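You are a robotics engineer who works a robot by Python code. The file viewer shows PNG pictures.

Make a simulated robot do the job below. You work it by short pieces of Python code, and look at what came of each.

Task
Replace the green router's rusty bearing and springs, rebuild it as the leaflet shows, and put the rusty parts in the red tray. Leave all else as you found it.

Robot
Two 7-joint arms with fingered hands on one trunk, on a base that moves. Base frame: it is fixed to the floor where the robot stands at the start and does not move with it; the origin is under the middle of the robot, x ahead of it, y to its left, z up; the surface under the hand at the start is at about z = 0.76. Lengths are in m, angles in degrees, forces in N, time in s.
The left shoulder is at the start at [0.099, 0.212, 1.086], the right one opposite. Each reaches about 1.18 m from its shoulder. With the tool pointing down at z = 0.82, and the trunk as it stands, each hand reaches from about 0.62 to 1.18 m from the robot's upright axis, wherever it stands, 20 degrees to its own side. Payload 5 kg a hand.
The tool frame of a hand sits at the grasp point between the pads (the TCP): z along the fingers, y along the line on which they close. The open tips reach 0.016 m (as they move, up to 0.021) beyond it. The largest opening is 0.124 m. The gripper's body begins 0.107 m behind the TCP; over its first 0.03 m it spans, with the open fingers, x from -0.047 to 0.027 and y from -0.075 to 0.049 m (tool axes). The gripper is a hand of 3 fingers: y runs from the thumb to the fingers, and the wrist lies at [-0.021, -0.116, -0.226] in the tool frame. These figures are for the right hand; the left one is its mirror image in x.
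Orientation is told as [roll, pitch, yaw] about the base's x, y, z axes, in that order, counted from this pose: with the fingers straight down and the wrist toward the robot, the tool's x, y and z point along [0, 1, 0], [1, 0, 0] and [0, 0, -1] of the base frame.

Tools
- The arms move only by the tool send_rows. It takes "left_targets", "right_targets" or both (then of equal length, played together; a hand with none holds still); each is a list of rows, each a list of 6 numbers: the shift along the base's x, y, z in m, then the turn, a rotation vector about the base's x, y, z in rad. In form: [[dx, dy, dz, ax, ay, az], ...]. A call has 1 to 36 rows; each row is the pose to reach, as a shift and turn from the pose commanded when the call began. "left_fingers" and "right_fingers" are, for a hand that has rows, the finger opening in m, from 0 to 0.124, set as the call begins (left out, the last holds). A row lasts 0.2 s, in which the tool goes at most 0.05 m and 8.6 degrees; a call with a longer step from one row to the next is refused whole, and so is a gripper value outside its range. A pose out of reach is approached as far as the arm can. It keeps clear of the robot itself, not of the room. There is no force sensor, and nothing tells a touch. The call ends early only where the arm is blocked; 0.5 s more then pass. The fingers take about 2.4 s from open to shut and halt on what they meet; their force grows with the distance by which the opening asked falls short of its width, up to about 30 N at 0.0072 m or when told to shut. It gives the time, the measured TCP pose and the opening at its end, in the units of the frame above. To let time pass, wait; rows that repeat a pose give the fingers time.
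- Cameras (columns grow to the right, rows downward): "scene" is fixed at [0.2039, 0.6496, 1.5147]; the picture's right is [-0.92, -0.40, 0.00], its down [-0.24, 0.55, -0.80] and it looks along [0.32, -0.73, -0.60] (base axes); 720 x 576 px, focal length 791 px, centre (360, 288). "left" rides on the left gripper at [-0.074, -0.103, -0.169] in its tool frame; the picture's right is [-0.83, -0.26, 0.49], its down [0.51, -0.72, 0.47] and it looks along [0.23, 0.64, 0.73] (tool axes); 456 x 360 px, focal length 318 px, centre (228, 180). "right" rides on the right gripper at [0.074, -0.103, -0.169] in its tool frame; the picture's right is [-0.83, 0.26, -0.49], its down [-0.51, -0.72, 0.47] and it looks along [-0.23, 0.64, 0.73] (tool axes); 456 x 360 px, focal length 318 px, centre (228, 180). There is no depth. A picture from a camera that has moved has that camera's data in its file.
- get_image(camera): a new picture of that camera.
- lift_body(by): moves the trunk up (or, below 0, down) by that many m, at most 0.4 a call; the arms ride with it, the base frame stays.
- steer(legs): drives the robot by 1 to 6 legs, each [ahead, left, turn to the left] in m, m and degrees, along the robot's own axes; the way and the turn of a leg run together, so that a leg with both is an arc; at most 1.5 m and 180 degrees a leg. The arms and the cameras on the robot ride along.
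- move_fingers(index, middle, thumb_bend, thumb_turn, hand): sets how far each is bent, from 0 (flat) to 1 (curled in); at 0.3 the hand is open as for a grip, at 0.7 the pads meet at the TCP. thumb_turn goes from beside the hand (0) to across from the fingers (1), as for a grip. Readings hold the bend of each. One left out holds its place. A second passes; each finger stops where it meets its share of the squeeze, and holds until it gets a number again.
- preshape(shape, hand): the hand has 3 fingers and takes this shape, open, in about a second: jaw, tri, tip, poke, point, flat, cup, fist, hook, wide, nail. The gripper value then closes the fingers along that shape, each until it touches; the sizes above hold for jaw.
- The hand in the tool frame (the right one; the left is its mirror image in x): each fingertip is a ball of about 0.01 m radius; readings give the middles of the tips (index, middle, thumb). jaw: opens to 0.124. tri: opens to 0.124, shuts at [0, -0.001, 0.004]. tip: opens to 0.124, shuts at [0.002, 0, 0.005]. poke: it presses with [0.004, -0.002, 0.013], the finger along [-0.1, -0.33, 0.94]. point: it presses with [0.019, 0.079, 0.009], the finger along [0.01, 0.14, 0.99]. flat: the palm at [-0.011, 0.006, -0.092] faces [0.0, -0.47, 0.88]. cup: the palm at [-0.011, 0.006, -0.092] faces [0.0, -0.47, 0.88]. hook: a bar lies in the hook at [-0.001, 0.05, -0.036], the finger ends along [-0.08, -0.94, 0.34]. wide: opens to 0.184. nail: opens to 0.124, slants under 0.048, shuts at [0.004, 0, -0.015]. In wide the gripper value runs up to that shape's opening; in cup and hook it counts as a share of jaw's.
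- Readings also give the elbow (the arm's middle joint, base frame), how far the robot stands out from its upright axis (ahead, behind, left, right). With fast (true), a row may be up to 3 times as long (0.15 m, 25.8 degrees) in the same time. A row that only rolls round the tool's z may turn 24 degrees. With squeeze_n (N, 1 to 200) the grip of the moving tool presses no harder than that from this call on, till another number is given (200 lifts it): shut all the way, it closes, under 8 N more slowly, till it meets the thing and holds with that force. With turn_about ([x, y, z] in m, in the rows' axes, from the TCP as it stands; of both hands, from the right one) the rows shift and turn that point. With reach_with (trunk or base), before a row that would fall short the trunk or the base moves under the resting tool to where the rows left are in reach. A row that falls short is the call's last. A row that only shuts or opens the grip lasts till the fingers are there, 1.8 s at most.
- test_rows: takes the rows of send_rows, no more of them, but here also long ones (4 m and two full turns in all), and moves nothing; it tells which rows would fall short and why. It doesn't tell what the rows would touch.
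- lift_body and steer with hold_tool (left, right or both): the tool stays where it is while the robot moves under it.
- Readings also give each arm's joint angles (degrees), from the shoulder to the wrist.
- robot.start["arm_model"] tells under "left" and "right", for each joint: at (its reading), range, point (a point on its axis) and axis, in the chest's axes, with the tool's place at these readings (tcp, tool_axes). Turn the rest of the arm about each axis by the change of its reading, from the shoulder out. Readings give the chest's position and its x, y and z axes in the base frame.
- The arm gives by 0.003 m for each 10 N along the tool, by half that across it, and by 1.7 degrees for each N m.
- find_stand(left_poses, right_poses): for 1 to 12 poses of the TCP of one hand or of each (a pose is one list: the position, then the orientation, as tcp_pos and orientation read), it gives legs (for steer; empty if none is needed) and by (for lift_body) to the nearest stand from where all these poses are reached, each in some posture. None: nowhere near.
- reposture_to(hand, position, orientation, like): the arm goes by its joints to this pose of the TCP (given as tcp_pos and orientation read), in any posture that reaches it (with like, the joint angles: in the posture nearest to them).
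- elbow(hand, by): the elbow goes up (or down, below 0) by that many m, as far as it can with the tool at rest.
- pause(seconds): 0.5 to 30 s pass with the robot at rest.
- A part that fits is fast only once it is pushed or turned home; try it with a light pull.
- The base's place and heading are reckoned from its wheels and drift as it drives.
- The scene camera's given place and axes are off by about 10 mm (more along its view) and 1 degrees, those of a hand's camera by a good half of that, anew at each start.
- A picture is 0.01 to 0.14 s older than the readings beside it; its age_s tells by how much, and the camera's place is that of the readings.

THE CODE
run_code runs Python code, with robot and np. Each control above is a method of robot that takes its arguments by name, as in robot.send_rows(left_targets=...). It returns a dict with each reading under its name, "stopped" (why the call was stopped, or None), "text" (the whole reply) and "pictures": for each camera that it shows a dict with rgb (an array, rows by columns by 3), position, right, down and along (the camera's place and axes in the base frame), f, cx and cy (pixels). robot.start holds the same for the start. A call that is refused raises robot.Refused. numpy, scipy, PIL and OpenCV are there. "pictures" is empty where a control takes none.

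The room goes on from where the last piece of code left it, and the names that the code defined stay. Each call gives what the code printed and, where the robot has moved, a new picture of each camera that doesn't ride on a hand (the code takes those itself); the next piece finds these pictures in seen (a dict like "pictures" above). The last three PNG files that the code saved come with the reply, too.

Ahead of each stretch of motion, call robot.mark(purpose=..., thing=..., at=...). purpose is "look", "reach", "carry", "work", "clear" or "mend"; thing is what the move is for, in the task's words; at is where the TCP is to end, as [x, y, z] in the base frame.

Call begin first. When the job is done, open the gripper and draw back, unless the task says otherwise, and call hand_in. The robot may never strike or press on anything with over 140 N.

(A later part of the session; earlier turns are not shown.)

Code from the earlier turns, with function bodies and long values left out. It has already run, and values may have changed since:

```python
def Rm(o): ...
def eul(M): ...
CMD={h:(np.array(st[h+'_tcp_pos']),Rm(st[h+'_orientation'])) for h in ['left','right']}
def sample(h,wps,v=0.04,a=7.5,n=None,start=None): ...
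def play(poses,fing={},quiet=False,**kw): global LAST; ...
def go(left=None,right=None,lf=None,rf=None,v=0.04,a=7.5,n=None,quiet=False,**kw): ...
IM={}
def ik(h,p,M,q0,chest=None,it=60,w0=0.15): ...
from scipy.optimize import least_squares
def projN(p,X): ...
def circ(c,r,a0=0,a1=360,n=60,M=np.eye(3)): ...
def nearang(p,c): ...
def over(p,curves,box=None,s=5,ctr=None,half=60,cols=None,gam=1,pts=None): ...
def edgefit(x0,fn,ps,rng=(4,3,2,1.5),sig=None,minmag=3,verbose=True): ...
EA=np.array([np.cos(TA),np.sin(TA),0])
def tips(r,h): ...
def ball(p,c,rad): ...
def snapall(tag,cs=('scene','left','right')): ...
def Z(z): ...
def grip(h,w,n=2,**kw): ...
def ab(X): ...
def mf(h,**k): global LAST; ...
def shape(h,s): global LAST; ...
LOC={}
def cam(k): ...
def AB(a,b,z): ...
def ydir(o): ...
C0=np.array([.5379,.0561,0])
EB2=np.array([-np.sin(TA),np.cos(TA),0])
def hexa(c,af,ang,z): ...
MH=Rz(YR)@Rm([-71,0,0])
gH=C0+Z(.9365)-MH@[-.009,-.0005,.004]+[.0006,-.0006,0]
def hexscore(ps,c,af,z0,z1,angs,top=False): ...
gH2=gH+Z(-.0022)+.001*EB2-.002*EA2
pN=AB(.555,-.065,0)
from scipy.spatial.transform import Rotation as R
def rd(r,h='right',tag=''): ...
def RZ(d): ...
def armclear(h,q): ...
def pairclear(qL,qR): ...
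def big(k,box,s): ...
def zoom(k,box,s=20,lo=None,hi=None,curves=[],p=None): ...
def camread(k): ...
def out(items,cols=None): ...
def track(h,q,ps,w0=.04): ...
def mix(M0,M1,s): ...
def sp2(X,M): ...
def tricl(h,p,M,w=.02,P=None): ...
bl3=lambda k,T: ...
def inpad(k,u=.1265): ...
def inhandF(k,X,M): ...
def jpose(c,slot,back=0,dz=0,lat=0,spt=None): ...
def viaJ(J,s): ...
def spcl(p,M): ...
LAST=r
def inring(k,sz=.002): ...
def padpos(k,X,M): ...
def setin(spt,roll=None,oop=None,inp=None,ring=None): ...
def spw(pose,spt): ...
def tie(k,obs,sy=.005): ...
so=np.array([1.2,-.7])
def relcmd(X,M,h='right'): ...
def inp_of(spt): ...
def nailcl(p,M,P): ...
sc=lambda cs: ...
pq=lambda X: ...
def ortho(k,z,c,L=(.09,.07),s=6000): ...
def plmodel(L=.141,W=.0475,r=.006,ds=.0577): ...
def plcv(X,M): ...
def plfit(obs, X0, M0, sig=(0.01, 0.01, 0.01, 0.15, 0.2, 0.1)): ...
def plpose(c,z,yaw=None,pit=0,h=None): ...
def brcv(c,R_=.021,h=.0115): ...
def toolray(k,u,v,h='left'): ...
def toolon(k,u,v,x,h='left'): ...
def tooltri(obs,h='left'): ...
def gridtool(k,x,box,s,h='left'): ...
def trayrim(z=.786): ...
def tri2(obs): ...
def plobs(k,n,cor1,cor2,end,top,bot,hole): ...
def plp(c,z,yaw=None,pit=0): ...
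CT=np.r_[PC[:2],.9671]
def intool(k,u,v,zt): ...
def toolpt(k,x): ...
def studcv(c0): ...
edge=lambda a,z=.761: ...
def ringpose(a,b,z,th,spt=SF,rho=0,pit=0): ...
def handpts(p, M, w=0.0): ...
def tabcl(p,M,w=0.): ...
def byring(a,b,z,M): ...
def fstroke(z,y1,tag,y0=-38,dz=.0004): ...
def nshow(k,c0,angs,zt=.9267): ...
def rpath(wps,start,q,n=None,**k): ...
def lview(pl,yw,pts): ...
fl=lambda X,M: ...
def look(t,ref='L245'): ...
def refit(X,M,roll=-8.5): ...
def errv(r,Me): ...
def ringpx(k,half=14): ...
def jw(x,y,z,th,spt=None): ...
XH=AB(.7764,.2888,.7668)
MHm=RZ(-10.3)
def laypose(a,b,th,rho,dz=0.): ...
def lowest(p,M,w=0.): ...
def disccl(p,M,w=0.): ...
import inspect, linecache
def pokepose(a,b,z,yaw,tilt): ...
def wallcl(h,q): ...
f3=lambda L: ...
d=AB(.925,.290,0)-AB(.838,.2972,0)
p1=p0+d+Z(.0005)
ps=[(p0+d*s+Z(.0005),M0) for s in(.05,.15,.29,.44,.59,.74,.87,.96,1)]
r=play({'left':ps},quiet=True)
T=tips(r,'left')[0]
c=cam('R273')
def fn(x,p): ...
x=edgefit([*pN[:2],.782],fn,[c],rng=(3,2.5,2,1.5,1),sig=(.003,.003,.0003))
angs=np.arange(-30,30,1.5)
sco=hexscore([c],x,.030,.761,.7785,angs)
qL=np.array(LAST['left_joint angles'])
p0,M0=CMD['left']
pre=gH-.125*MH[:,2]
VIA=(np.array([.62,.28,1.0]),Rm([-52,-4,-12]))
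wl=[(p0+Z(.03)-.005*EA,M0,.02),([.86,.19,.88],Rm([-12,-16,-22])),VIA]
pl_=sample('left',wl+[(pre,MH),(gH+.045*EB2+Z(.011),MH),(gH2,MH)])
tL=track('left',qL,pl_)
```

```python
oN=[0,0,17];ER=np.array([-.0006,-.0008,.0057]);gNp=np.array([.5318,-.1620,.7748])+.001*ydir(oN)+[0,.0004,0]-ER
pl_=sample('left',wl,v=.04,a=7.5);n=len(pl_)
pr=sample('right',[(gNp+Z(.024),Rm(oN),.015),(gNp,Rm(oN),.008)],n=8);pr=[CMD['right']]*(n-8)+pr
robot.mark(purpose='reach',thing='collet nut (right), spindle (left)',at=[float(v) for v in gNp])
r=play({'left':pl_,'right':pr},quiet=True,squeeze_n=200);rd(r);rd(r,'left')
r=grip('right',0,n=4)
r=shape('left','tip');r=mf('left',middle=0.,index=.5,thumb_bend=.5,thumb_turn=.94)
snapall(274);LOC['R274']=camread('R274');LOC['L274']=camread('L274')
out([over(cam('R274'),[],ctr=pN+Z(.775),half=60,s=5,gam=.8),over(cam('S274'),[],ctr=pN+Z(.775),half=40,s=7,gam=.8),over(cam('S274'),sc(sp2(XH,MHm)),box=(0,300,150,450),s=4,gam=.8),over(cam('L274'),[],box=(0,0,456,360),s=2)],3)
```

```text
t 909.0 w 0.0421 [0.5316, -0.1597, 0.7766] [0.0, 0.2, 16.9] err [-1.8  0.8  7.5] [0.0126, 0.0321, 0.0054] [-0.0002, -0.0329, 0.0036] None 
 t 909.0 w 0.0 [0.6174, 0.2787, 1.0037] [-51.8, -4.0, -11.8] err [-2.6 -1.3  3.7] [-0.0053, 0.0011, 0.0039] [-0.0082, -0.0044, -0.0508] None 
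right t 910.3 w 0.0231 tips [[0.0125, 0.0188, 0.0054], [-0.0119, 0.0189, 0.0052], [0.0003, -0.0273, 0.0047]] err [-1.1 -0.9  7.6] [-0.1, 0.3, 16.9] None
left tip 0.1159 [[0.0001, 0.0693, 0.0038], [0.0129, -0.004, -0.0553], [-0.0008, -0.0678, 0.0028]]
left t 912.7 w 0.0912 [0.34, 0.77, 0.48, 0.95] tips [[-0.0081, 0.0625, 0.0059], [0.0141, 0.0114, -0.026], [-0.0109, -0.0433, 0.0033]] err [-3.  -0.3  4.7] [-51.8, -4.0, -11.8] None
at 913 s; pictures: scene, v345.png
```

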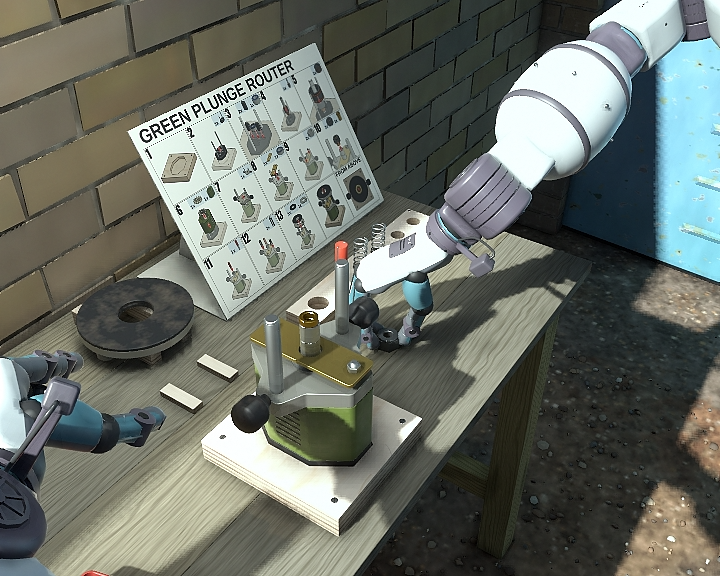

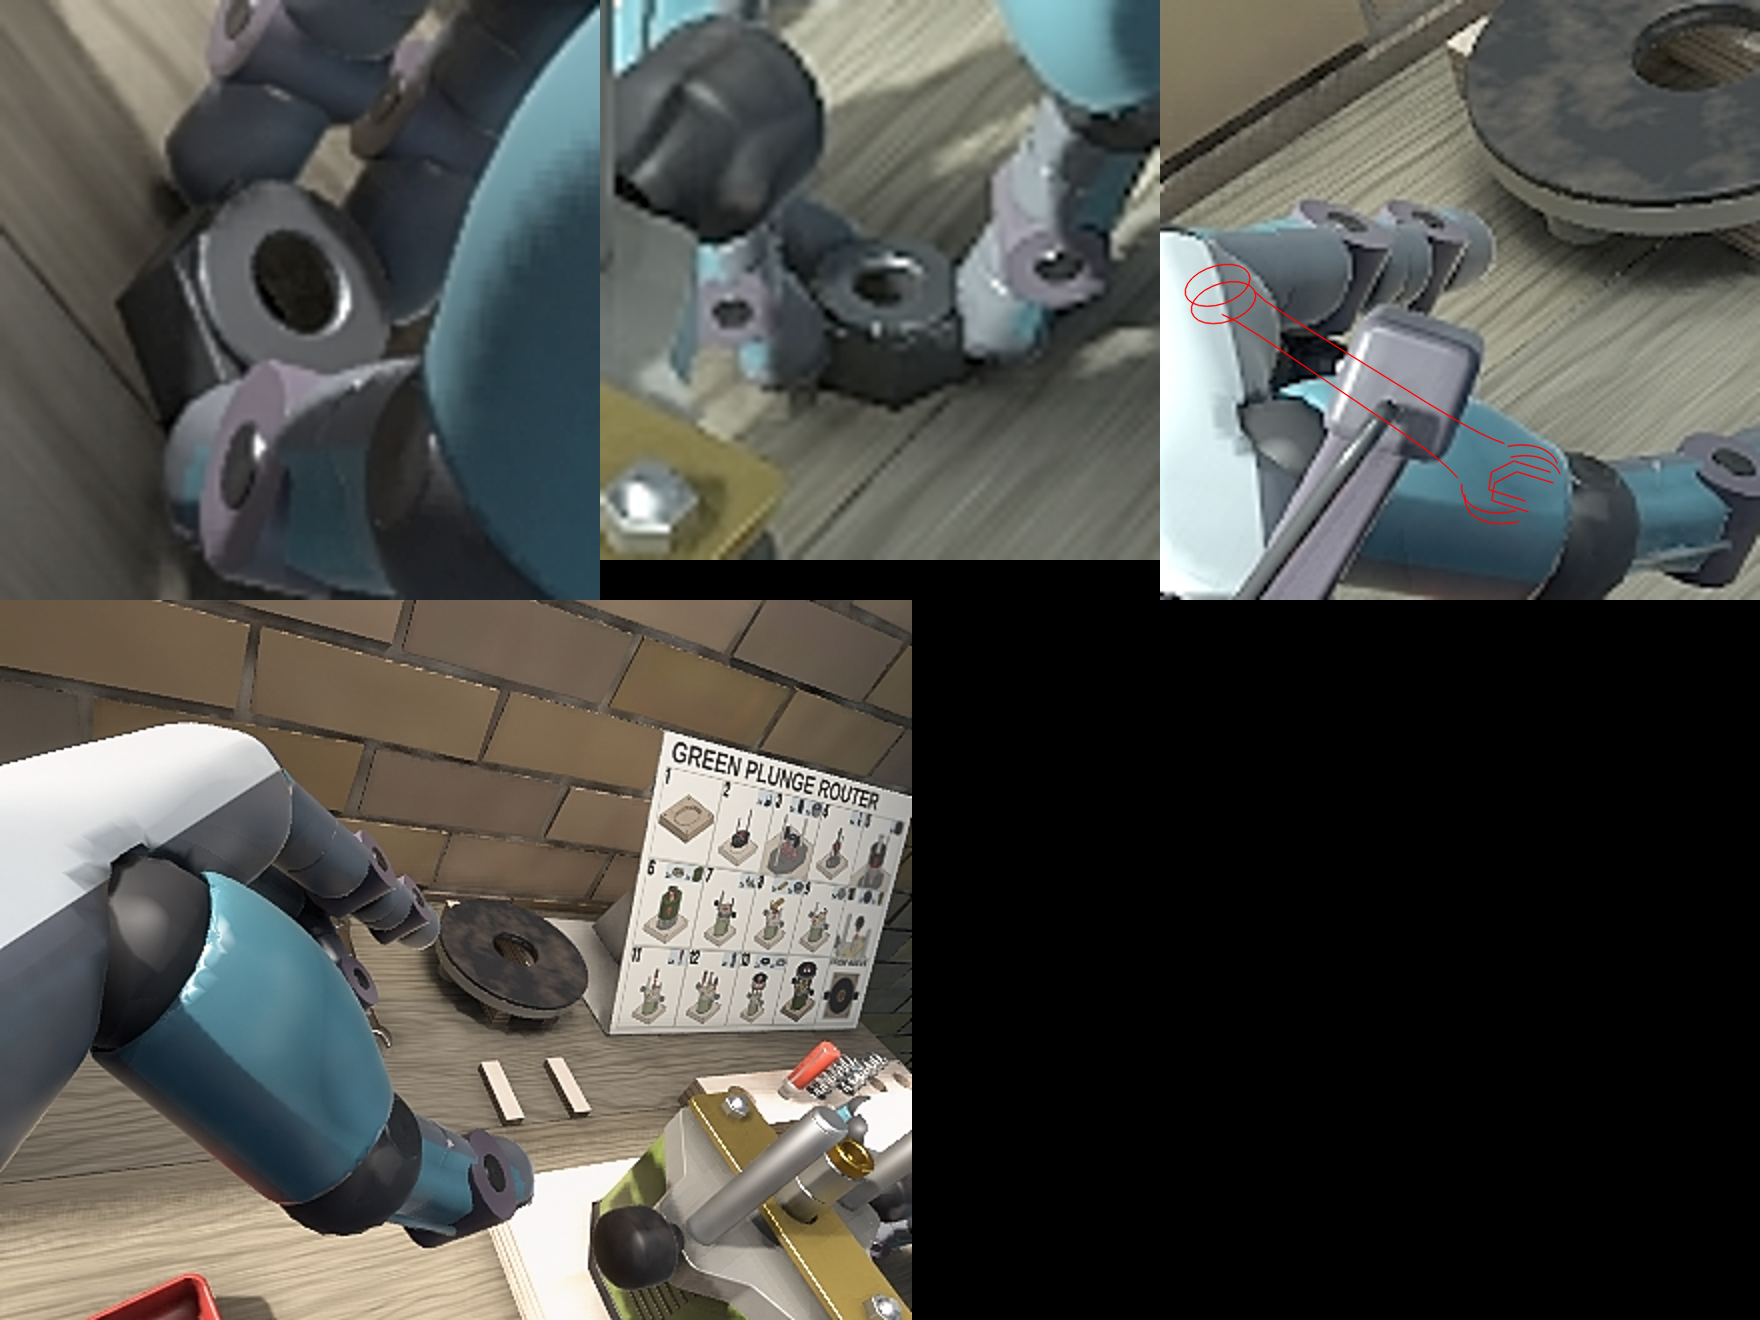

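```python
ER=np.array([-.001,-.0005,.0065]);EL=np.array([-.0027,-.0008,.004])
p0,M0=CMD['right'];CC=np.array([.5400,.0565,0]);hv=CC+Z(1.0)-ER
wr=[(p0+Z(.02),M0,.014),(p0+Z(.09),M0),(pN+[0,.04,1.0],Rm([0,0,25])),(CC+[0,-.04,1.04],Rm([0,0,38])),(CC+Z(1.025)-ER,Rm([0,0,43]),.025),(hv,Rm([0,0,43]),.015)]
pr=sample('right',wr);pl_=sample('left',[(pre-EL,MH)],n=7);pl_=[CMD['left']]*(len(pr)-7)+pl_
qR=np.array(LAST['right_joint angles']);qL=np.array(LAST['left_joint angles']);tR=track('right',qR,pr);tL=track('left',qL,pl_)
print(f3(pairclear(a[0],b[0]) for a,b in zip(tL,tR)),f3(armclear('right',q) for q,e in tR),f3(tricl('right',p,M,.024) for p,M in pr))
robot.mark(purpose='carry',thing='collet nut',at=[float(v) for v in hv])
r=play({'left':pl_,'right':pr},quiet=True);rd(r);rd(r,'left');print(r['left_bend'],r['left_fingertips'],r['left_joint angles'],r['right_joint angles'])
snapall(275);LOC['R275']=camread('R275');LOC['L275']=camread('L275')
out([over(cam(k),[circ(CT,.0105)],ctr=C0+Z(.975),half=h,s=s,gam=.8) for k,h,s in(('S275',45,7),('L275',79,4),('R275',63,5))],3)
```

```text
[0.474, 0.47, 0.459, 0.448, 0.432, 0.419, 0.409, 0.379, 0.334, 0.284, 0.238, 0.202, 0.17, 0.153, 0.145] [0.061, 0.063, 0.065, 0.074, 0.089, 0.106, 0.112, 0.099, 0.086, 0.085, 0.096, 0.091, 0.077, 0.064, 0.058] [0.07, 0.069, 0.068, 0.067, 0.055, 0.055, 0.076, 0.064, 0.031, 0.022, 0.023, 0.023, 0.022, 0.016, 0.014]
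 t 916.2 w 0.0188 [0.5399, 0.0577, 0.9982] [0.1, 0.0, 42.8] err [-1.1  0.7  4.7] [0.0123, 0.0195, 0.0052] [0.0, -0.0226, 0.0025] None 
 t 916.2 w 0.0921 [0.5581, 0.1793, 0.9701] [-71.0, -0.1, -8.8] err [-2.1 -0.5  4.1] [-0.0081, 0.0625, 0.0059] [-0.0107, -0.0443, 0.0041] None 
[0.34, 0.08, 0.57, 0.95] [[-0.0081, 0.0625, 0.0059], [0.0143, 0.118, -0.0135], [-0.0107, -0.0443, 0.0041]] [74.4, 70.5, -53.6, 112.1, 133.7, -25.7, 14.5] [142.7, 34.4, -108.4, 117.6, -104.8, 48.9, -130.7]
at 916 s; pictures: scene, v346.png
```

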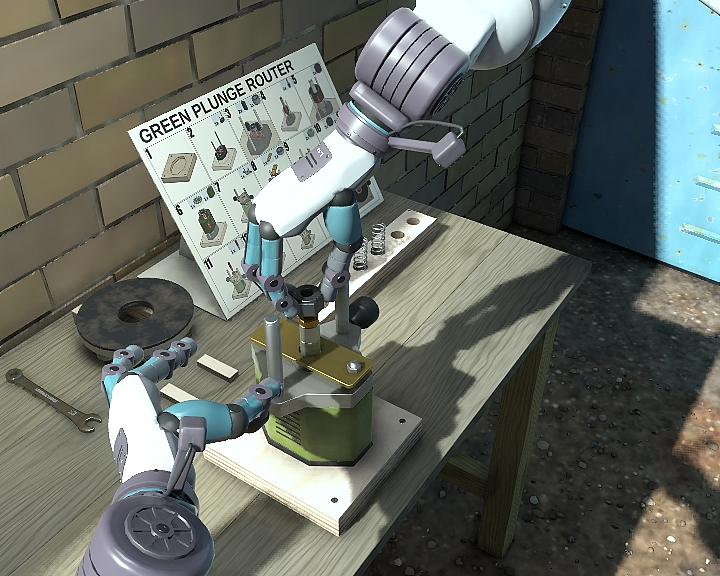

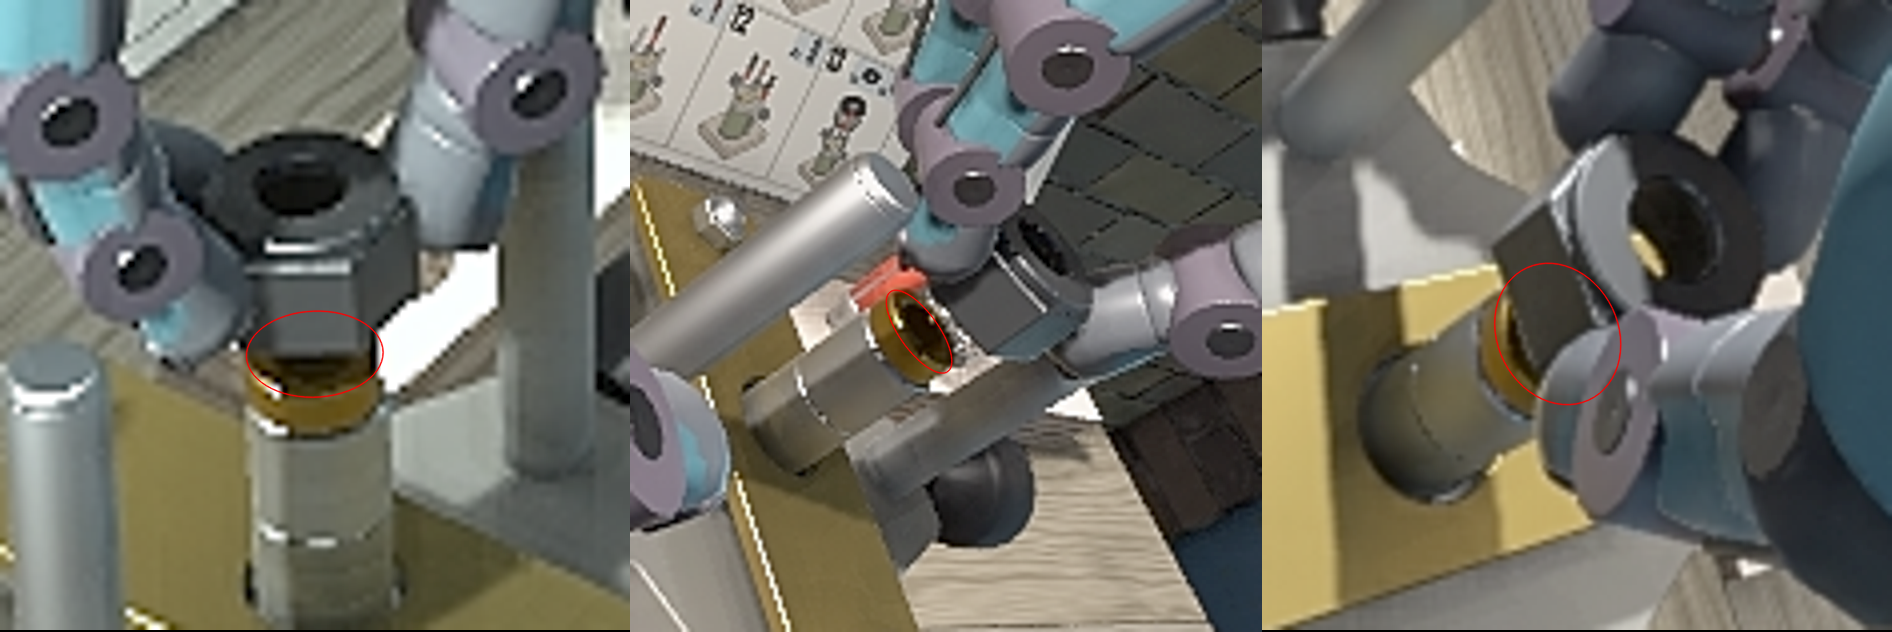

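```python
def nutM(x): return R.from_euler('xy',x[3:5]).as_matrix()@RZ(np.degrees(x[5]))
def cnut(x,full=True):
    M=nutM(x);f=lambda c:np.array(x[:3])+np.array(c)@M.T
    h0=hexa([0,0],.03,0,-.0212);h1=hexa([0,0],.03,0,-.0037)
    return [f(circ([0,0,0],.0143)),f(circ([0,0,0],.0075)),f(h0),f(h1)]+[f([h0[i],h1[i]]) for i in range(6)]
x0=np.array([.5395,.0575,1.0035,0,0,np.radians(43)])
out([zoom('S275',(285,275,335,335),12,curves=sc(cnut(x0))),zoom('L275',(290,185,370,275),8,curves=cnut(x0)),zoom('R275',(165,195,255,285),8,curves=cnut(x0)),zoom('S275',(285,275,335,335),12),zoom('L275',(290,185,370,275),8),zoom('R275',(165,195,255,285),8)],3)
print([projN(cam(k),x0[:3]) for k in('S275','L275','R275')],so)
```

```text
[array([306.82  , 290.1549]), array([346.4248, 236.3513]), array([241.8264, 240.8046])] [ 1.2 -0.7]
at 916 s; pictures: v347.png
```

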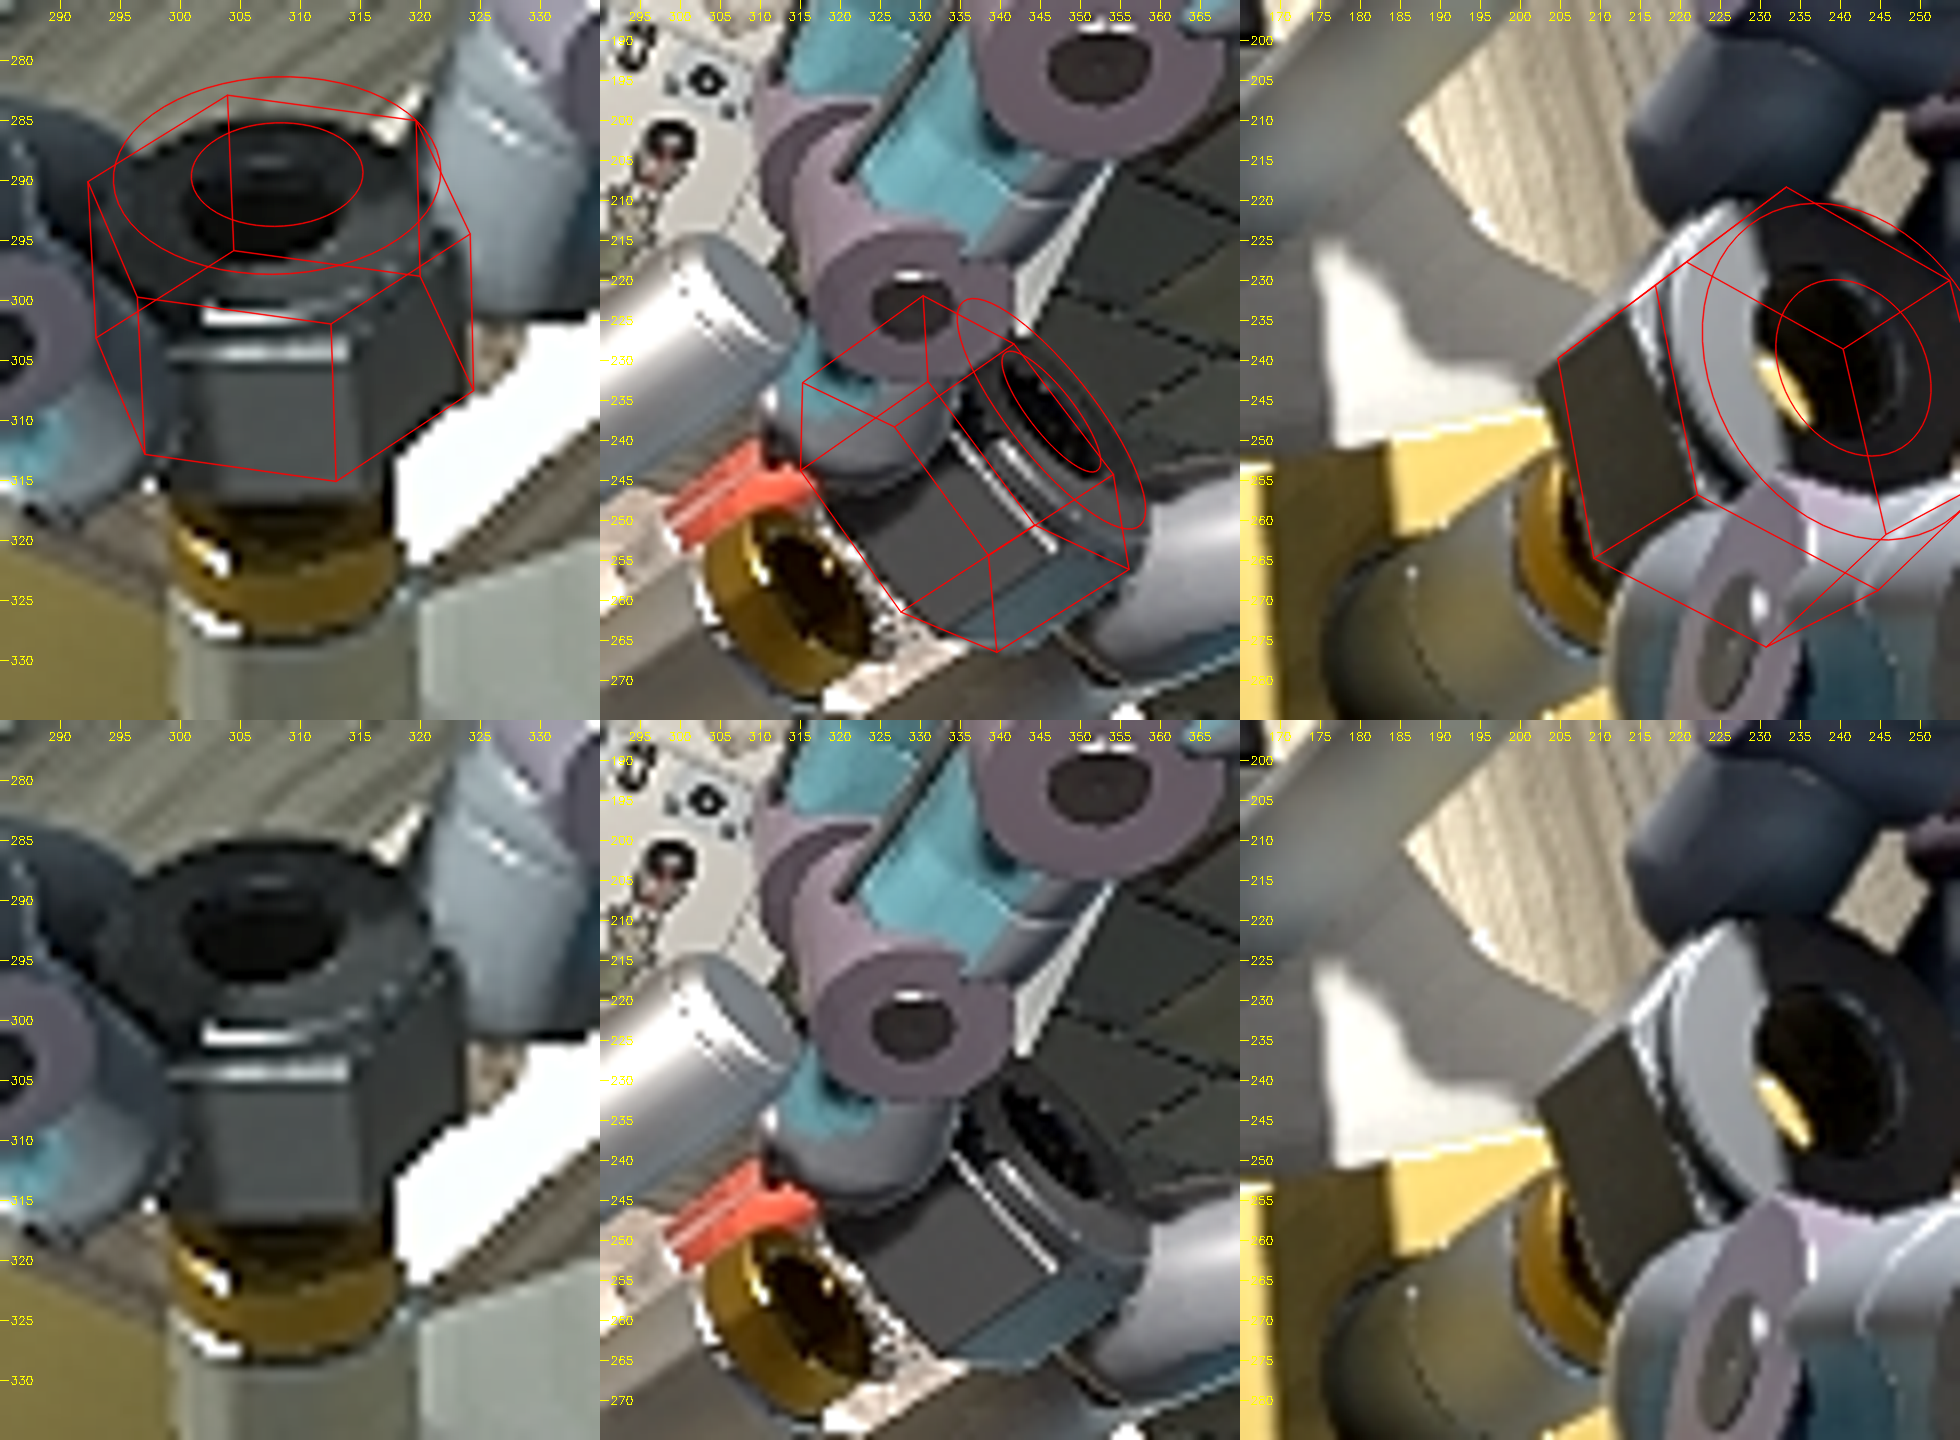

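```python
S_,L_,R_=cam('S275'),cam('L275'),cam('R275')
def spf(x,p):
    a=nearang(p,x);c=np.array([x[0],x[1],0]);dz=x[2]
    return [circ(c+Z(.9375+dz),.011,a-70,a+70,16),circ(c+Z(.9608+dz),.011,a-70,a+70,16)]+[np.array([c+.011*np.array([np.cos(np.radians(a+s)),np.sin(np.radians(a+s)),0])+Z(z) for z in np.linspace(.925,.957,12)]) for s in(87,-87)]
offs={}
for k in('S275','L275','R275'):
    p=cam(k);x=edgefit([*CT[:2],0],spf,[p],rng=(3,2,1.5,1),sig=(.002,.002,.002));offs[k]=projN(p,np.r_[x[:2],.967+x[2]])-projN(p,np.r_[CT[:2],.967]);print(k,offs[k])
def off2(k):
    p=dict(cam(k));p['cx']+=offs[k][0];p['cy']+=offs[k][1];return p
x0=np.array([.5395,.0575,1.0005,0,0,np.radians(48)])
H0=hexa([0,0],.03,0,-.0212);H1=hexa([0,0],.03,0,-.0037)
for k in offs: print(k,[projN(off2(k),x0[:3]+nutM(x0)@h).round(1).tolist() for h in H0[:6]])
```

```text
fit [0.5384 0.0565 0.0005] [(44, np.float64(0.24))]
S275 [ 0.1929 -0.0536]
fit [0.5382 0.0566 0.001 ] [(53, np.float64(0.3))]
L275 [0.9568 0.0526]
fit [ 0.5405  0.0555 -0.0025] [(45, np.float64(0.32))]
R275 [0.488  1.0019]
S275 [[297.1, 316.3], [313.4, 317.6], [323.7, 309.5], [318.0, 300.2], [302.2, 298.9], [291.7, 306.8]]
L275 [[314.0, 247.2], [327.1, 264.5], [338.3, 267.8], [336.3, 254.8], [324.2, 239.1], [313.2, 235.0]]
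R275 [[217.6, 230.4], [202.7, 244.2], [209.0, 268.9], [230.8, 277.7], [244.3, 262.1], [237.5, 239.4]]
at 916 s; pictures: none, as the robot has not moved
```

```python
pts=[('S275',[0,0,0],(306.7,292.0)),('S275',H1[0],(298.8,305)),('S275',H1[1],(314.2,305)),('S275',H0[0],(298.8,317)),('S275',H0[1],(314.6,317.3)),
('L275',[0,0,0],(346,238)),('L275',H1[0],(333,240)),('L275',H1[1],(345.5,255)),('L275',H0[0],(320.5,249.5)),('L275',H0[1],(333,264.5)),
('R275',[0,0,0],(238,240.3))]
for sh in(0,1):
    P=[(k,(H1[i+sh] if any(h is None for h in[0]) else X) ,uv) for (k,X,uv),i in zip(pts,range(11))]
def res(x,P): return np.concatenate([projN(off2(k),x[:3]+nutM(x)@np.array(X))-uv for k,X,uv in P])
PL=[('L275',H1[0],(333,240)),('L275',H1[1],(345.5,255)),('L275',H0[0],(320.5,249.5)),('L275',H0[1],(333,264.5))]
for nm,P in(('same',pts),('Lshift',pts[:6]+[('L275',H1[1],(333,240)),('L275',H1[2],(345.5,255)),('L275',H0[1],(320.5,249.5)),('L275',H0[2],(333,264.5))]+pts[10:])):
    s=least_squares(res,x0,args=(P,),x_scale=[1e-3]*3+[.05]*3);print(nm,s.x[:3].round(4),np.degrees(s.x[3:]).round(1),s.fun.round(1))
    if nm=='same': x1=s.x
def nf(x,p):
    M=nutM(x);f=lambda c:x[:3]+np.array(c)@M.T;d=p['position']-x[:3];o=[];t=np.linspace(.15,.85,8)[:,None]
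    vis=[(M@((H0[i]+H0[i+1])/2*[1,1,0]))@d/np.linalg.norm(d)/.015>.35 for i in range(6)]
    return [f(circ([0,0,0],.0143)),f(circ([0,0,0],.0075))]
print('bottom',x1[:3]+nutM(x1)@[0,0,-.0212],'CT',CT)
out([zoom('S275',(285,275,335,335),12,curves=cnut(x1),p=off2('S275')),zoom('L275',(290,195,370,285),8,curves=cnut(x1),p=off2('L275')),zoom('R275',(185,205,275,295),8,curves=cnut(x1),p=off2('R275'))],3)
```

```text
same [0.5379 0.0599 1.0033] [-3.8 -0.4 54.7] [ 0.6 -0.1 -0.4 -0.8  0.9 -0.9  0.6 -0.4  1.3 -0.8  1.1  0.  -0.5 -1.3  1.8  0.6 -3.6  0.2 -1.9  1.7  0.7 -1. ]
Lshift [0.5415 0.0575 1.0002] [-10.5  -7.6  38.4] [-1.3  0.1 -6.1 -2.5 -5.9  1.9 -5.9 -4.1 -6.3 -0.  -3.  -1.6  2.8 10.9  4.8  1.8  0.   9.4  1.8 -0.1  3.9  2.3]
bottom [0.538  0.0585 0.9822] CT [0.5388 0.0562 0.9671]
at 916 s; pictures: v348.png
```

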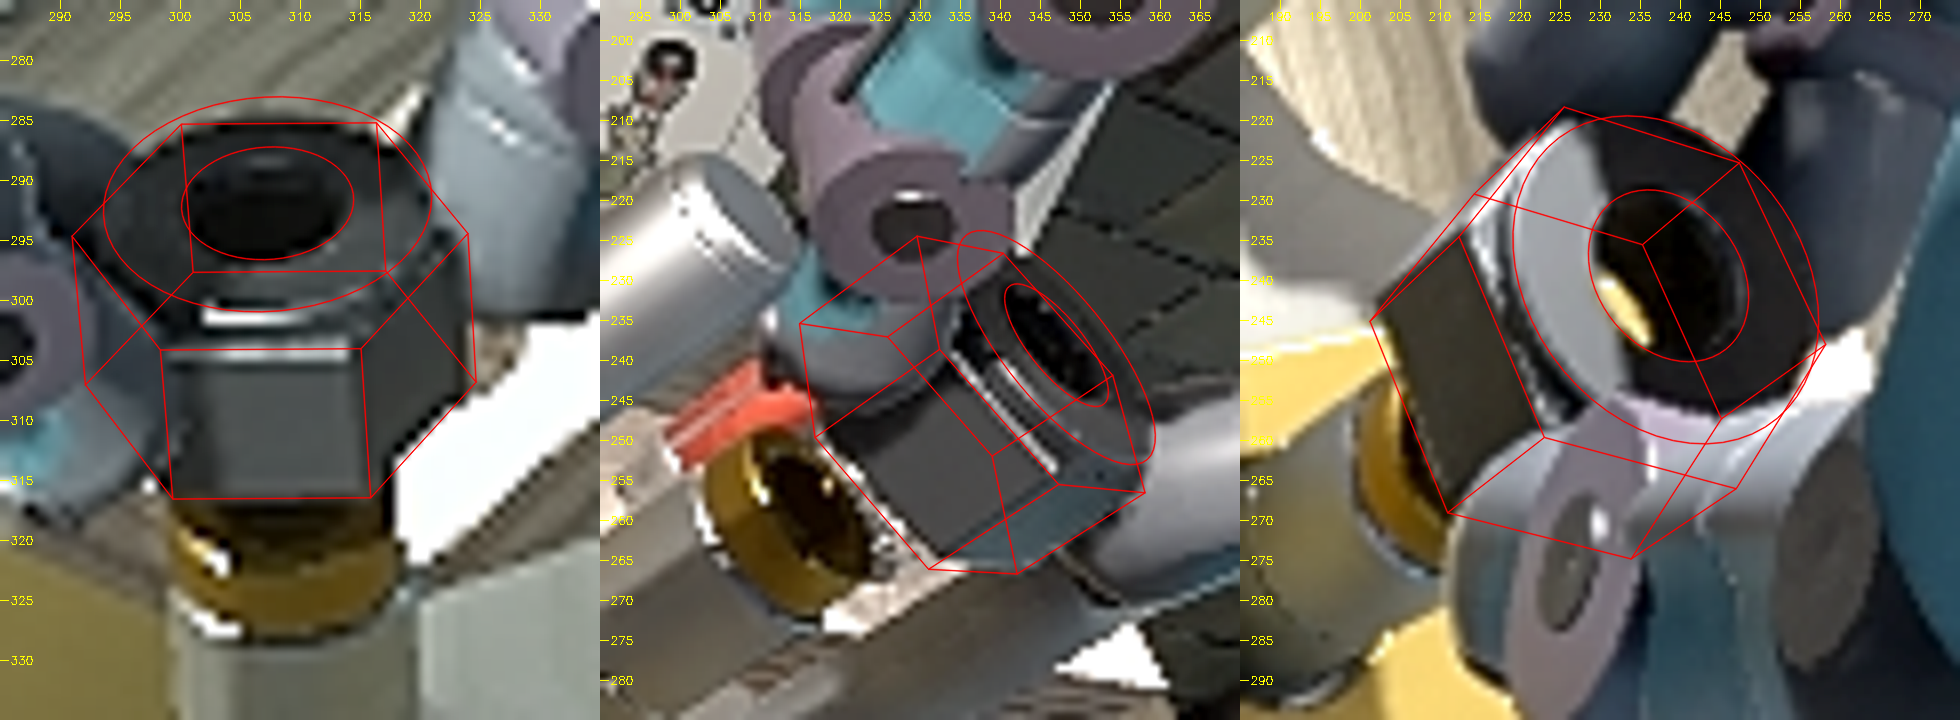

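```python
p0,M0=CMD['right'];d=np.array([.0007,-.0027,-.0125])
r=play({'right':[(p0+d*[.8,.8,.4],M0),(p0+d*[1,1,.8],M0),(p0+d,M0)]},quiet=True,squeeze_n=16);rd(r);print(r['left_bend'])
snapall(276);LOC['R276']=camread('R276');LOC['L276']=camread('L276')
def spoff(k):
    p=cam(k);x=edgefit([*CT[:2],0],spf,[p],rng=(3,2,1.5,1),sig=(.002,.002,.002),verbose=False);offs[k]=projN(p,np.r_[x[:2],.967+x[2]])-projN(p,np.r_[CT[:2],.967]);print(k,offs[k].round(1))
for c in'SLR': spoff(c+'276')
xx=np.array([*CT[:2],.9905,0,0,np.radians(54)]);axl=[np.array([np.r_[CT[:2],.92],np.r_[CT[:2],1.]])]
out([zoom('S276',(285,285,335,345),12,curves=cnut(xx)[:2]+axl,p=off2('S276')),zoom('L276',(280,210,360,300),8,curves=cnut(xx)[:2]+axl,p=off2('L276')),zoom('R276',(185,205,275,295),8,curves=cnut(xx)[:2]+axl,p=off2('R276'))],3)
```

```text
t 917.2 w 0.0197 [0.5419, 0.0554, 0.9858] [0.1, 0.1, 42.8] err [0.2 1.1 4.8] [0.0124, 0.0187, 0.0046] [-0.0017, -0.0239, 0.0027] None 
[0.33, 0.0, 0.38, 0.96]
S276 [0.2 1.3]
L276 [-0.5  0.2]
R276 [ 1.5 -1.1]
at 917 s; pictures: scene, v349.png
```

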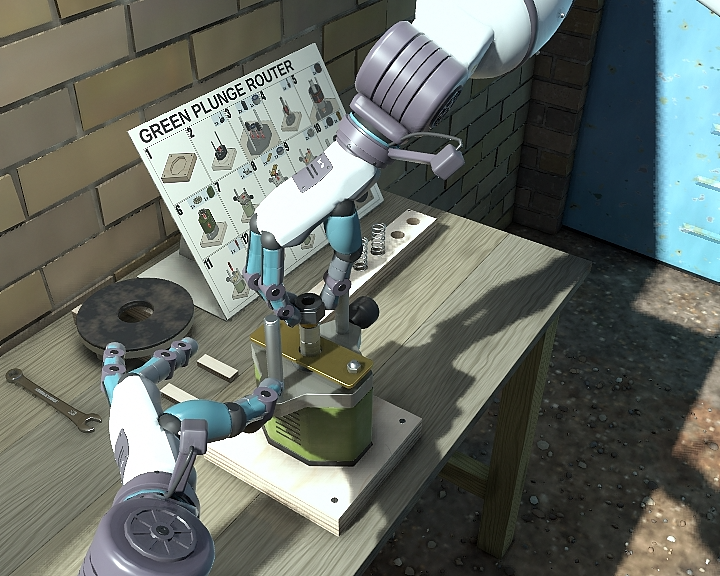

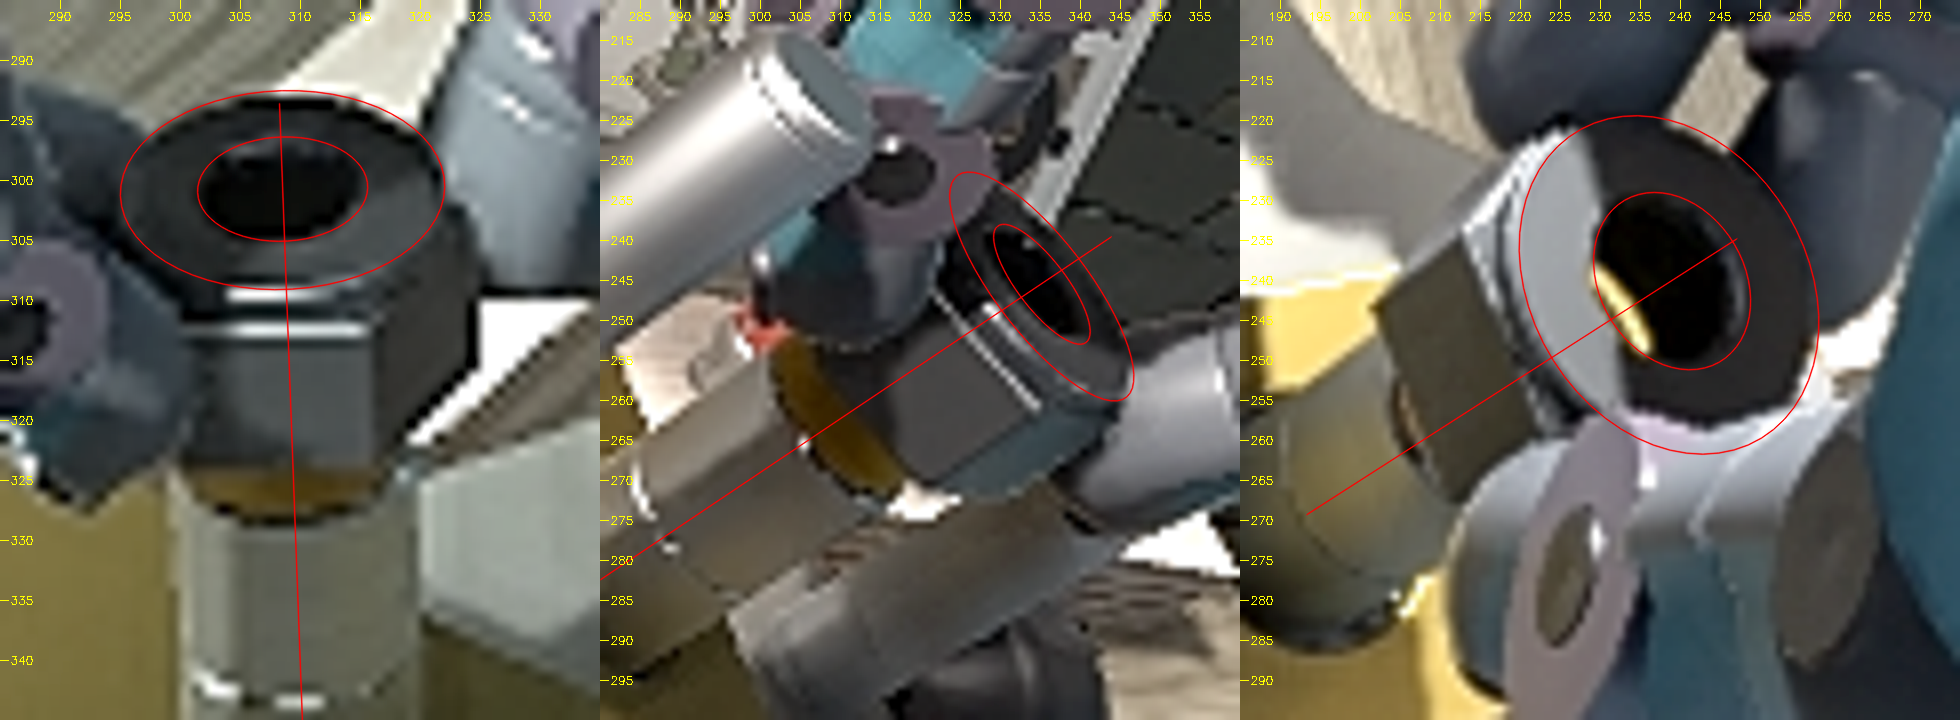

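```python
p0,M0=CMD['right']
r=play({'right':[(p0-Z(d),M0) for d in(.004,.009,.013,.0152)]},quiet=True);rd(r)
r=mf('left',index=.5,thumb_bend=.5,thumb_turn=.94,middle=0.)
snapall(277);LOC['R277']=camread('R277');LOC['L277']=camread('L277')
for c in'SLR': offs[c+'277']=offs[c+'276']
xx=np.array([*CT[:2],.976,0,0,np.radians(54)])
out([zoom('S277',(285,295,335,355),12,curves=cnut(xx)[:2]+axl,p=off2('S277')),zoom('L277',(270,215,350,305),8,curves=cnut(xx)[:2]+axl,p=off2('L277')),zoom('R277',(185,205,275,295),8,curves=cnut(xx)[:2]+axl,p=off2('R277'))],3)
```

```text
t 918.4 w 0.0204 [0.5401, 0.0536, 0.9719] [0.3, -0.2, 42.8] err [-1.6 -0.7  6.1] [0.0124, 0.0187, 0.0046] [-0.0017, -0.0239, 0.0027] None 
left t 919.7 w 0.0905 [0.39, 0.0, 0.33, 0.96] tips [[-0.0077, 0.0554, 0.0067], [0.0156, 0.1315, -0.0241], [-0.0095, -0.0515, 0.0038]] err [-2.2 -0.5  4.3] [-71.0, -0.1, -8.8] None
at 920 s; pictures: scene, v350.png
```

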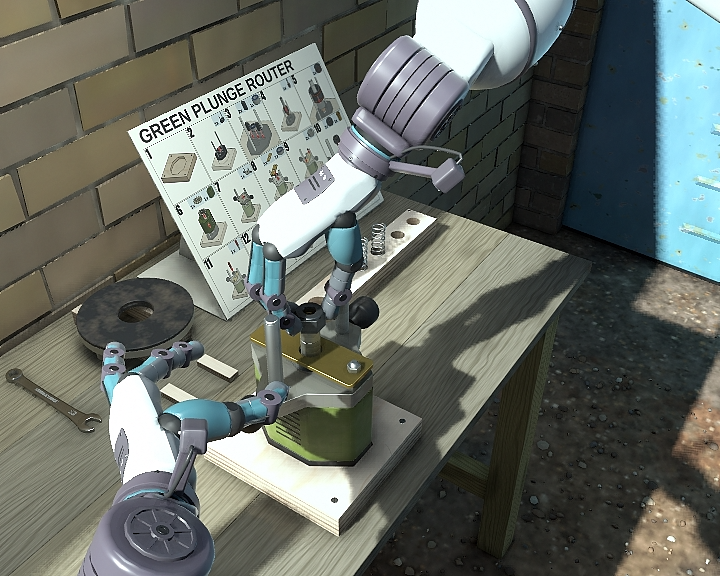

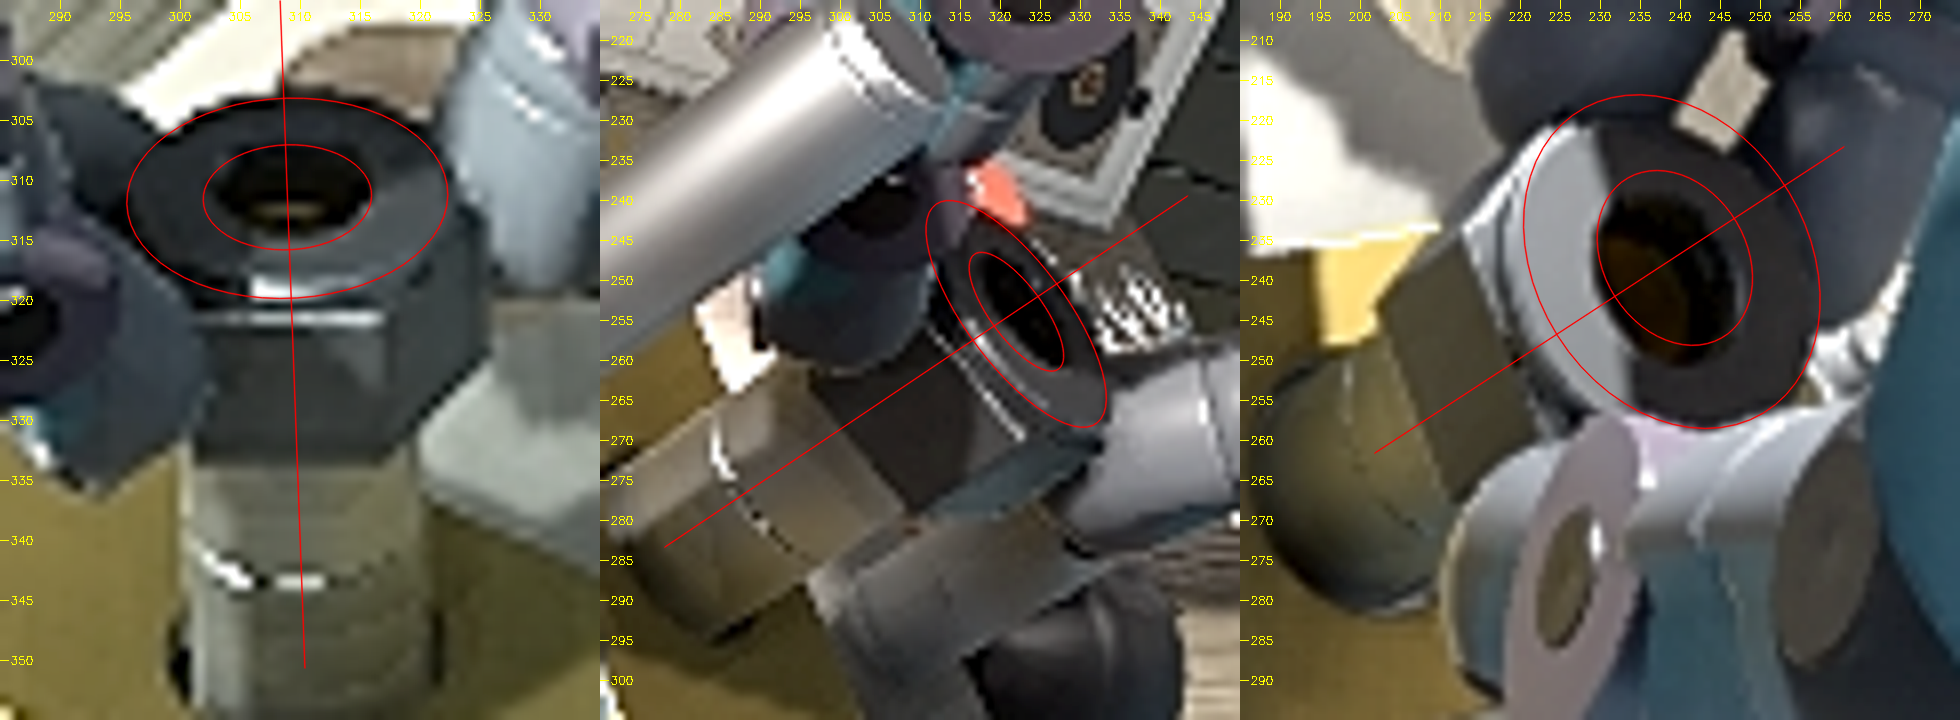

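```python
r=robot.get_image(camera='left');print({k:r[k] for k in r if 'bend' in k or 'fingertips' in k or k=='clock'});print(r['text'][:300])
out([r['pictures']['left']['rgb'],IM['L47']['rgb']])
```

```text
{}
taken
at 920 s; pictures: v351.png
```

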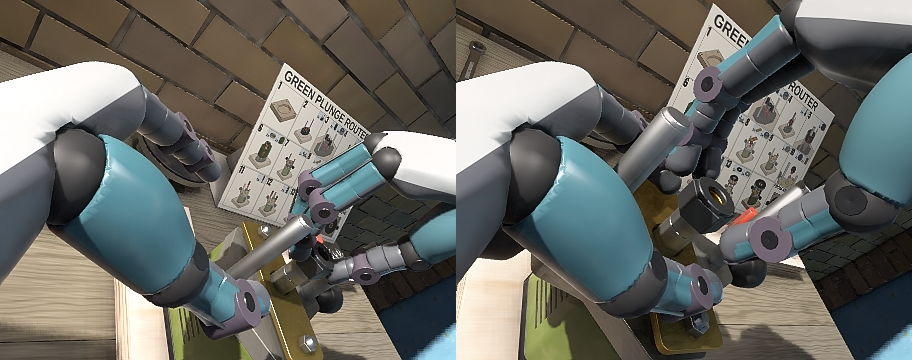

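```python
EL=np.array([-.0022,-.0005,.0042])
robot.mark(purpose='reach',thing='spindle (hold it against turning)',at=[float(v) for v in gH2])
r=go(left=[(gH2+.048*EB2+Z(.0135)-EL,MH,.02)],quiet=True,squeeze_n=200);rd(r,'left');print(r['left_bend'],r['left_fingertips']);print(np.array([ab(t-C0) for t in tips(r,'left')]))
snapall(278,['left','scene']);out([IM['L278']['rgb'],IM['L47']['rgb'],big('S278',(200,260,400,440),2)])
```

```text
t 921.2 w 0.0773 [0.544, 0.1117, 0.939] [-71.1, -0.1, -8.8] err [-3.5  0.4  2.6] [-0.0078, 0.0412, 0.005] [-0.0093, -0.0523, 0.0039] None 
[0.5, 0.0, 0.35, 0.95] [[-0.0078, 0.0412, 0.005], [0.0156, 0.1315, -0.0241], [-0.0093, -0.0523, 0.0039]]
[[ 0.0374  0.0496  0.9448]
 [ 0.1268  0.0871  0.9323]
 [-0.0561  0.0477  0.9464]]
at 921 s; pictures: scene, v352.png
```

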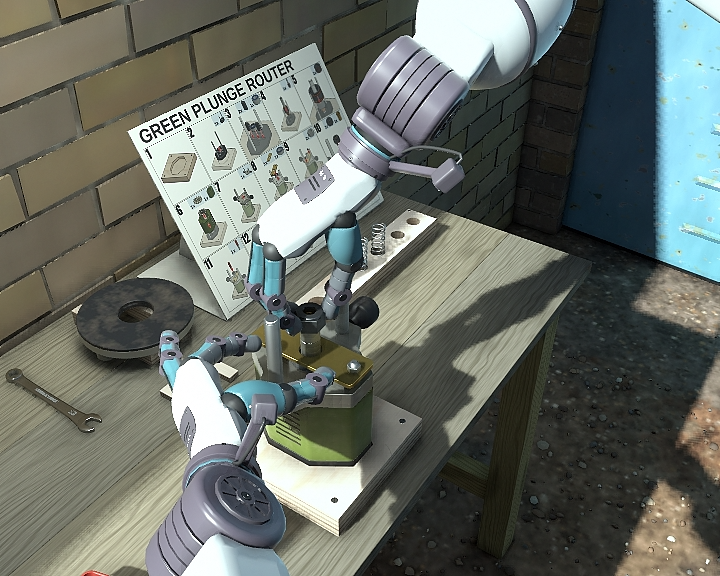

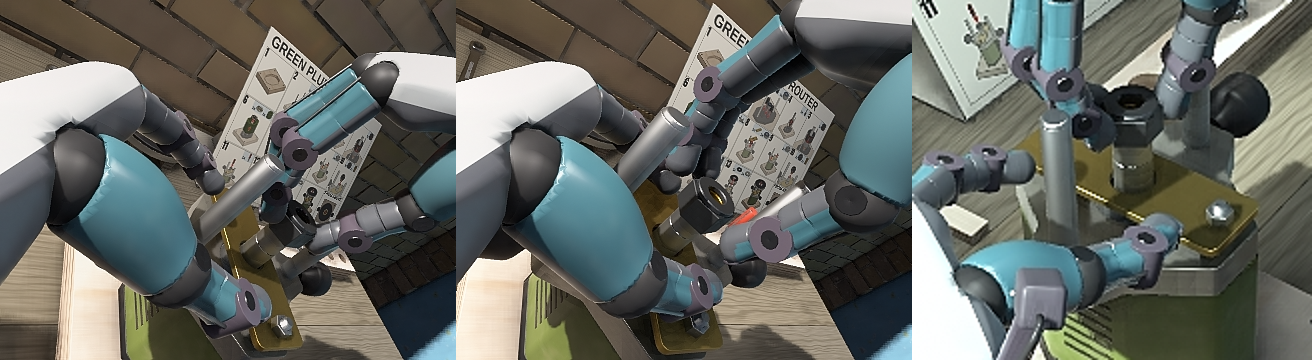

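```python
r=mf('left',thumb_bend=.56)
if r['left_fingertips'][2][1]>-.0465:
    EL=np.array([-.003,0,.003])
    r=go(left=[(gH2+.02*EB2+Z(.0065)-EL,MH,.014),(gH2-EL,MH,.01)],quiet=True);rd(r,'left');print(r['left_bend'],r['left_fingertips']);print(np.array([ab(t-C0) for t in tips(r,'left')]))
snapall(279);LOC['R279']=camread('R279');LOC['L279']=camread('L279');out([big('L279',(130,90,400,360),3),big('L55',(130,90,400,360),3),big('S279',(250,280,380,400),6),big('S55',(250,280,380,400),6)],2)
```

```text
left t 922.5 w 0.0644 [0.5, 0.0, 0.41, 0.95] tips [[-0.0078, 0.0412, 0.005], [0.0156, 0.1315, -0.0241], [-0.0091, -0.0389, 0.0049]] err [-3.5  0.8  2.7] [-71.0, -0.1, -8.8] None
 t 924.2 w 0.0596 [0.5384, 0.0648, 0.9279] [-71.1, -0.1, -8.8] err [-2.8  1.5  3.8] [-0.0078, 0.0412, 0.005] [-0.0102, -0.0343, 0.0033] None 
[0.5, 0.0, 0.57, 0.95] [[-0.0078, 0.0412, 0.005], [0.0156, 0.1315, -0.0241], [-0.0102, -0.0343, 0.0033]]
[[ 0.0403  0.0025  0.9337]
 [ 0.1297  0.0399  0.9212]
 [-0.0352  0.0013  0.9364]]
at 924 s; pictures: scene, v353.png
```

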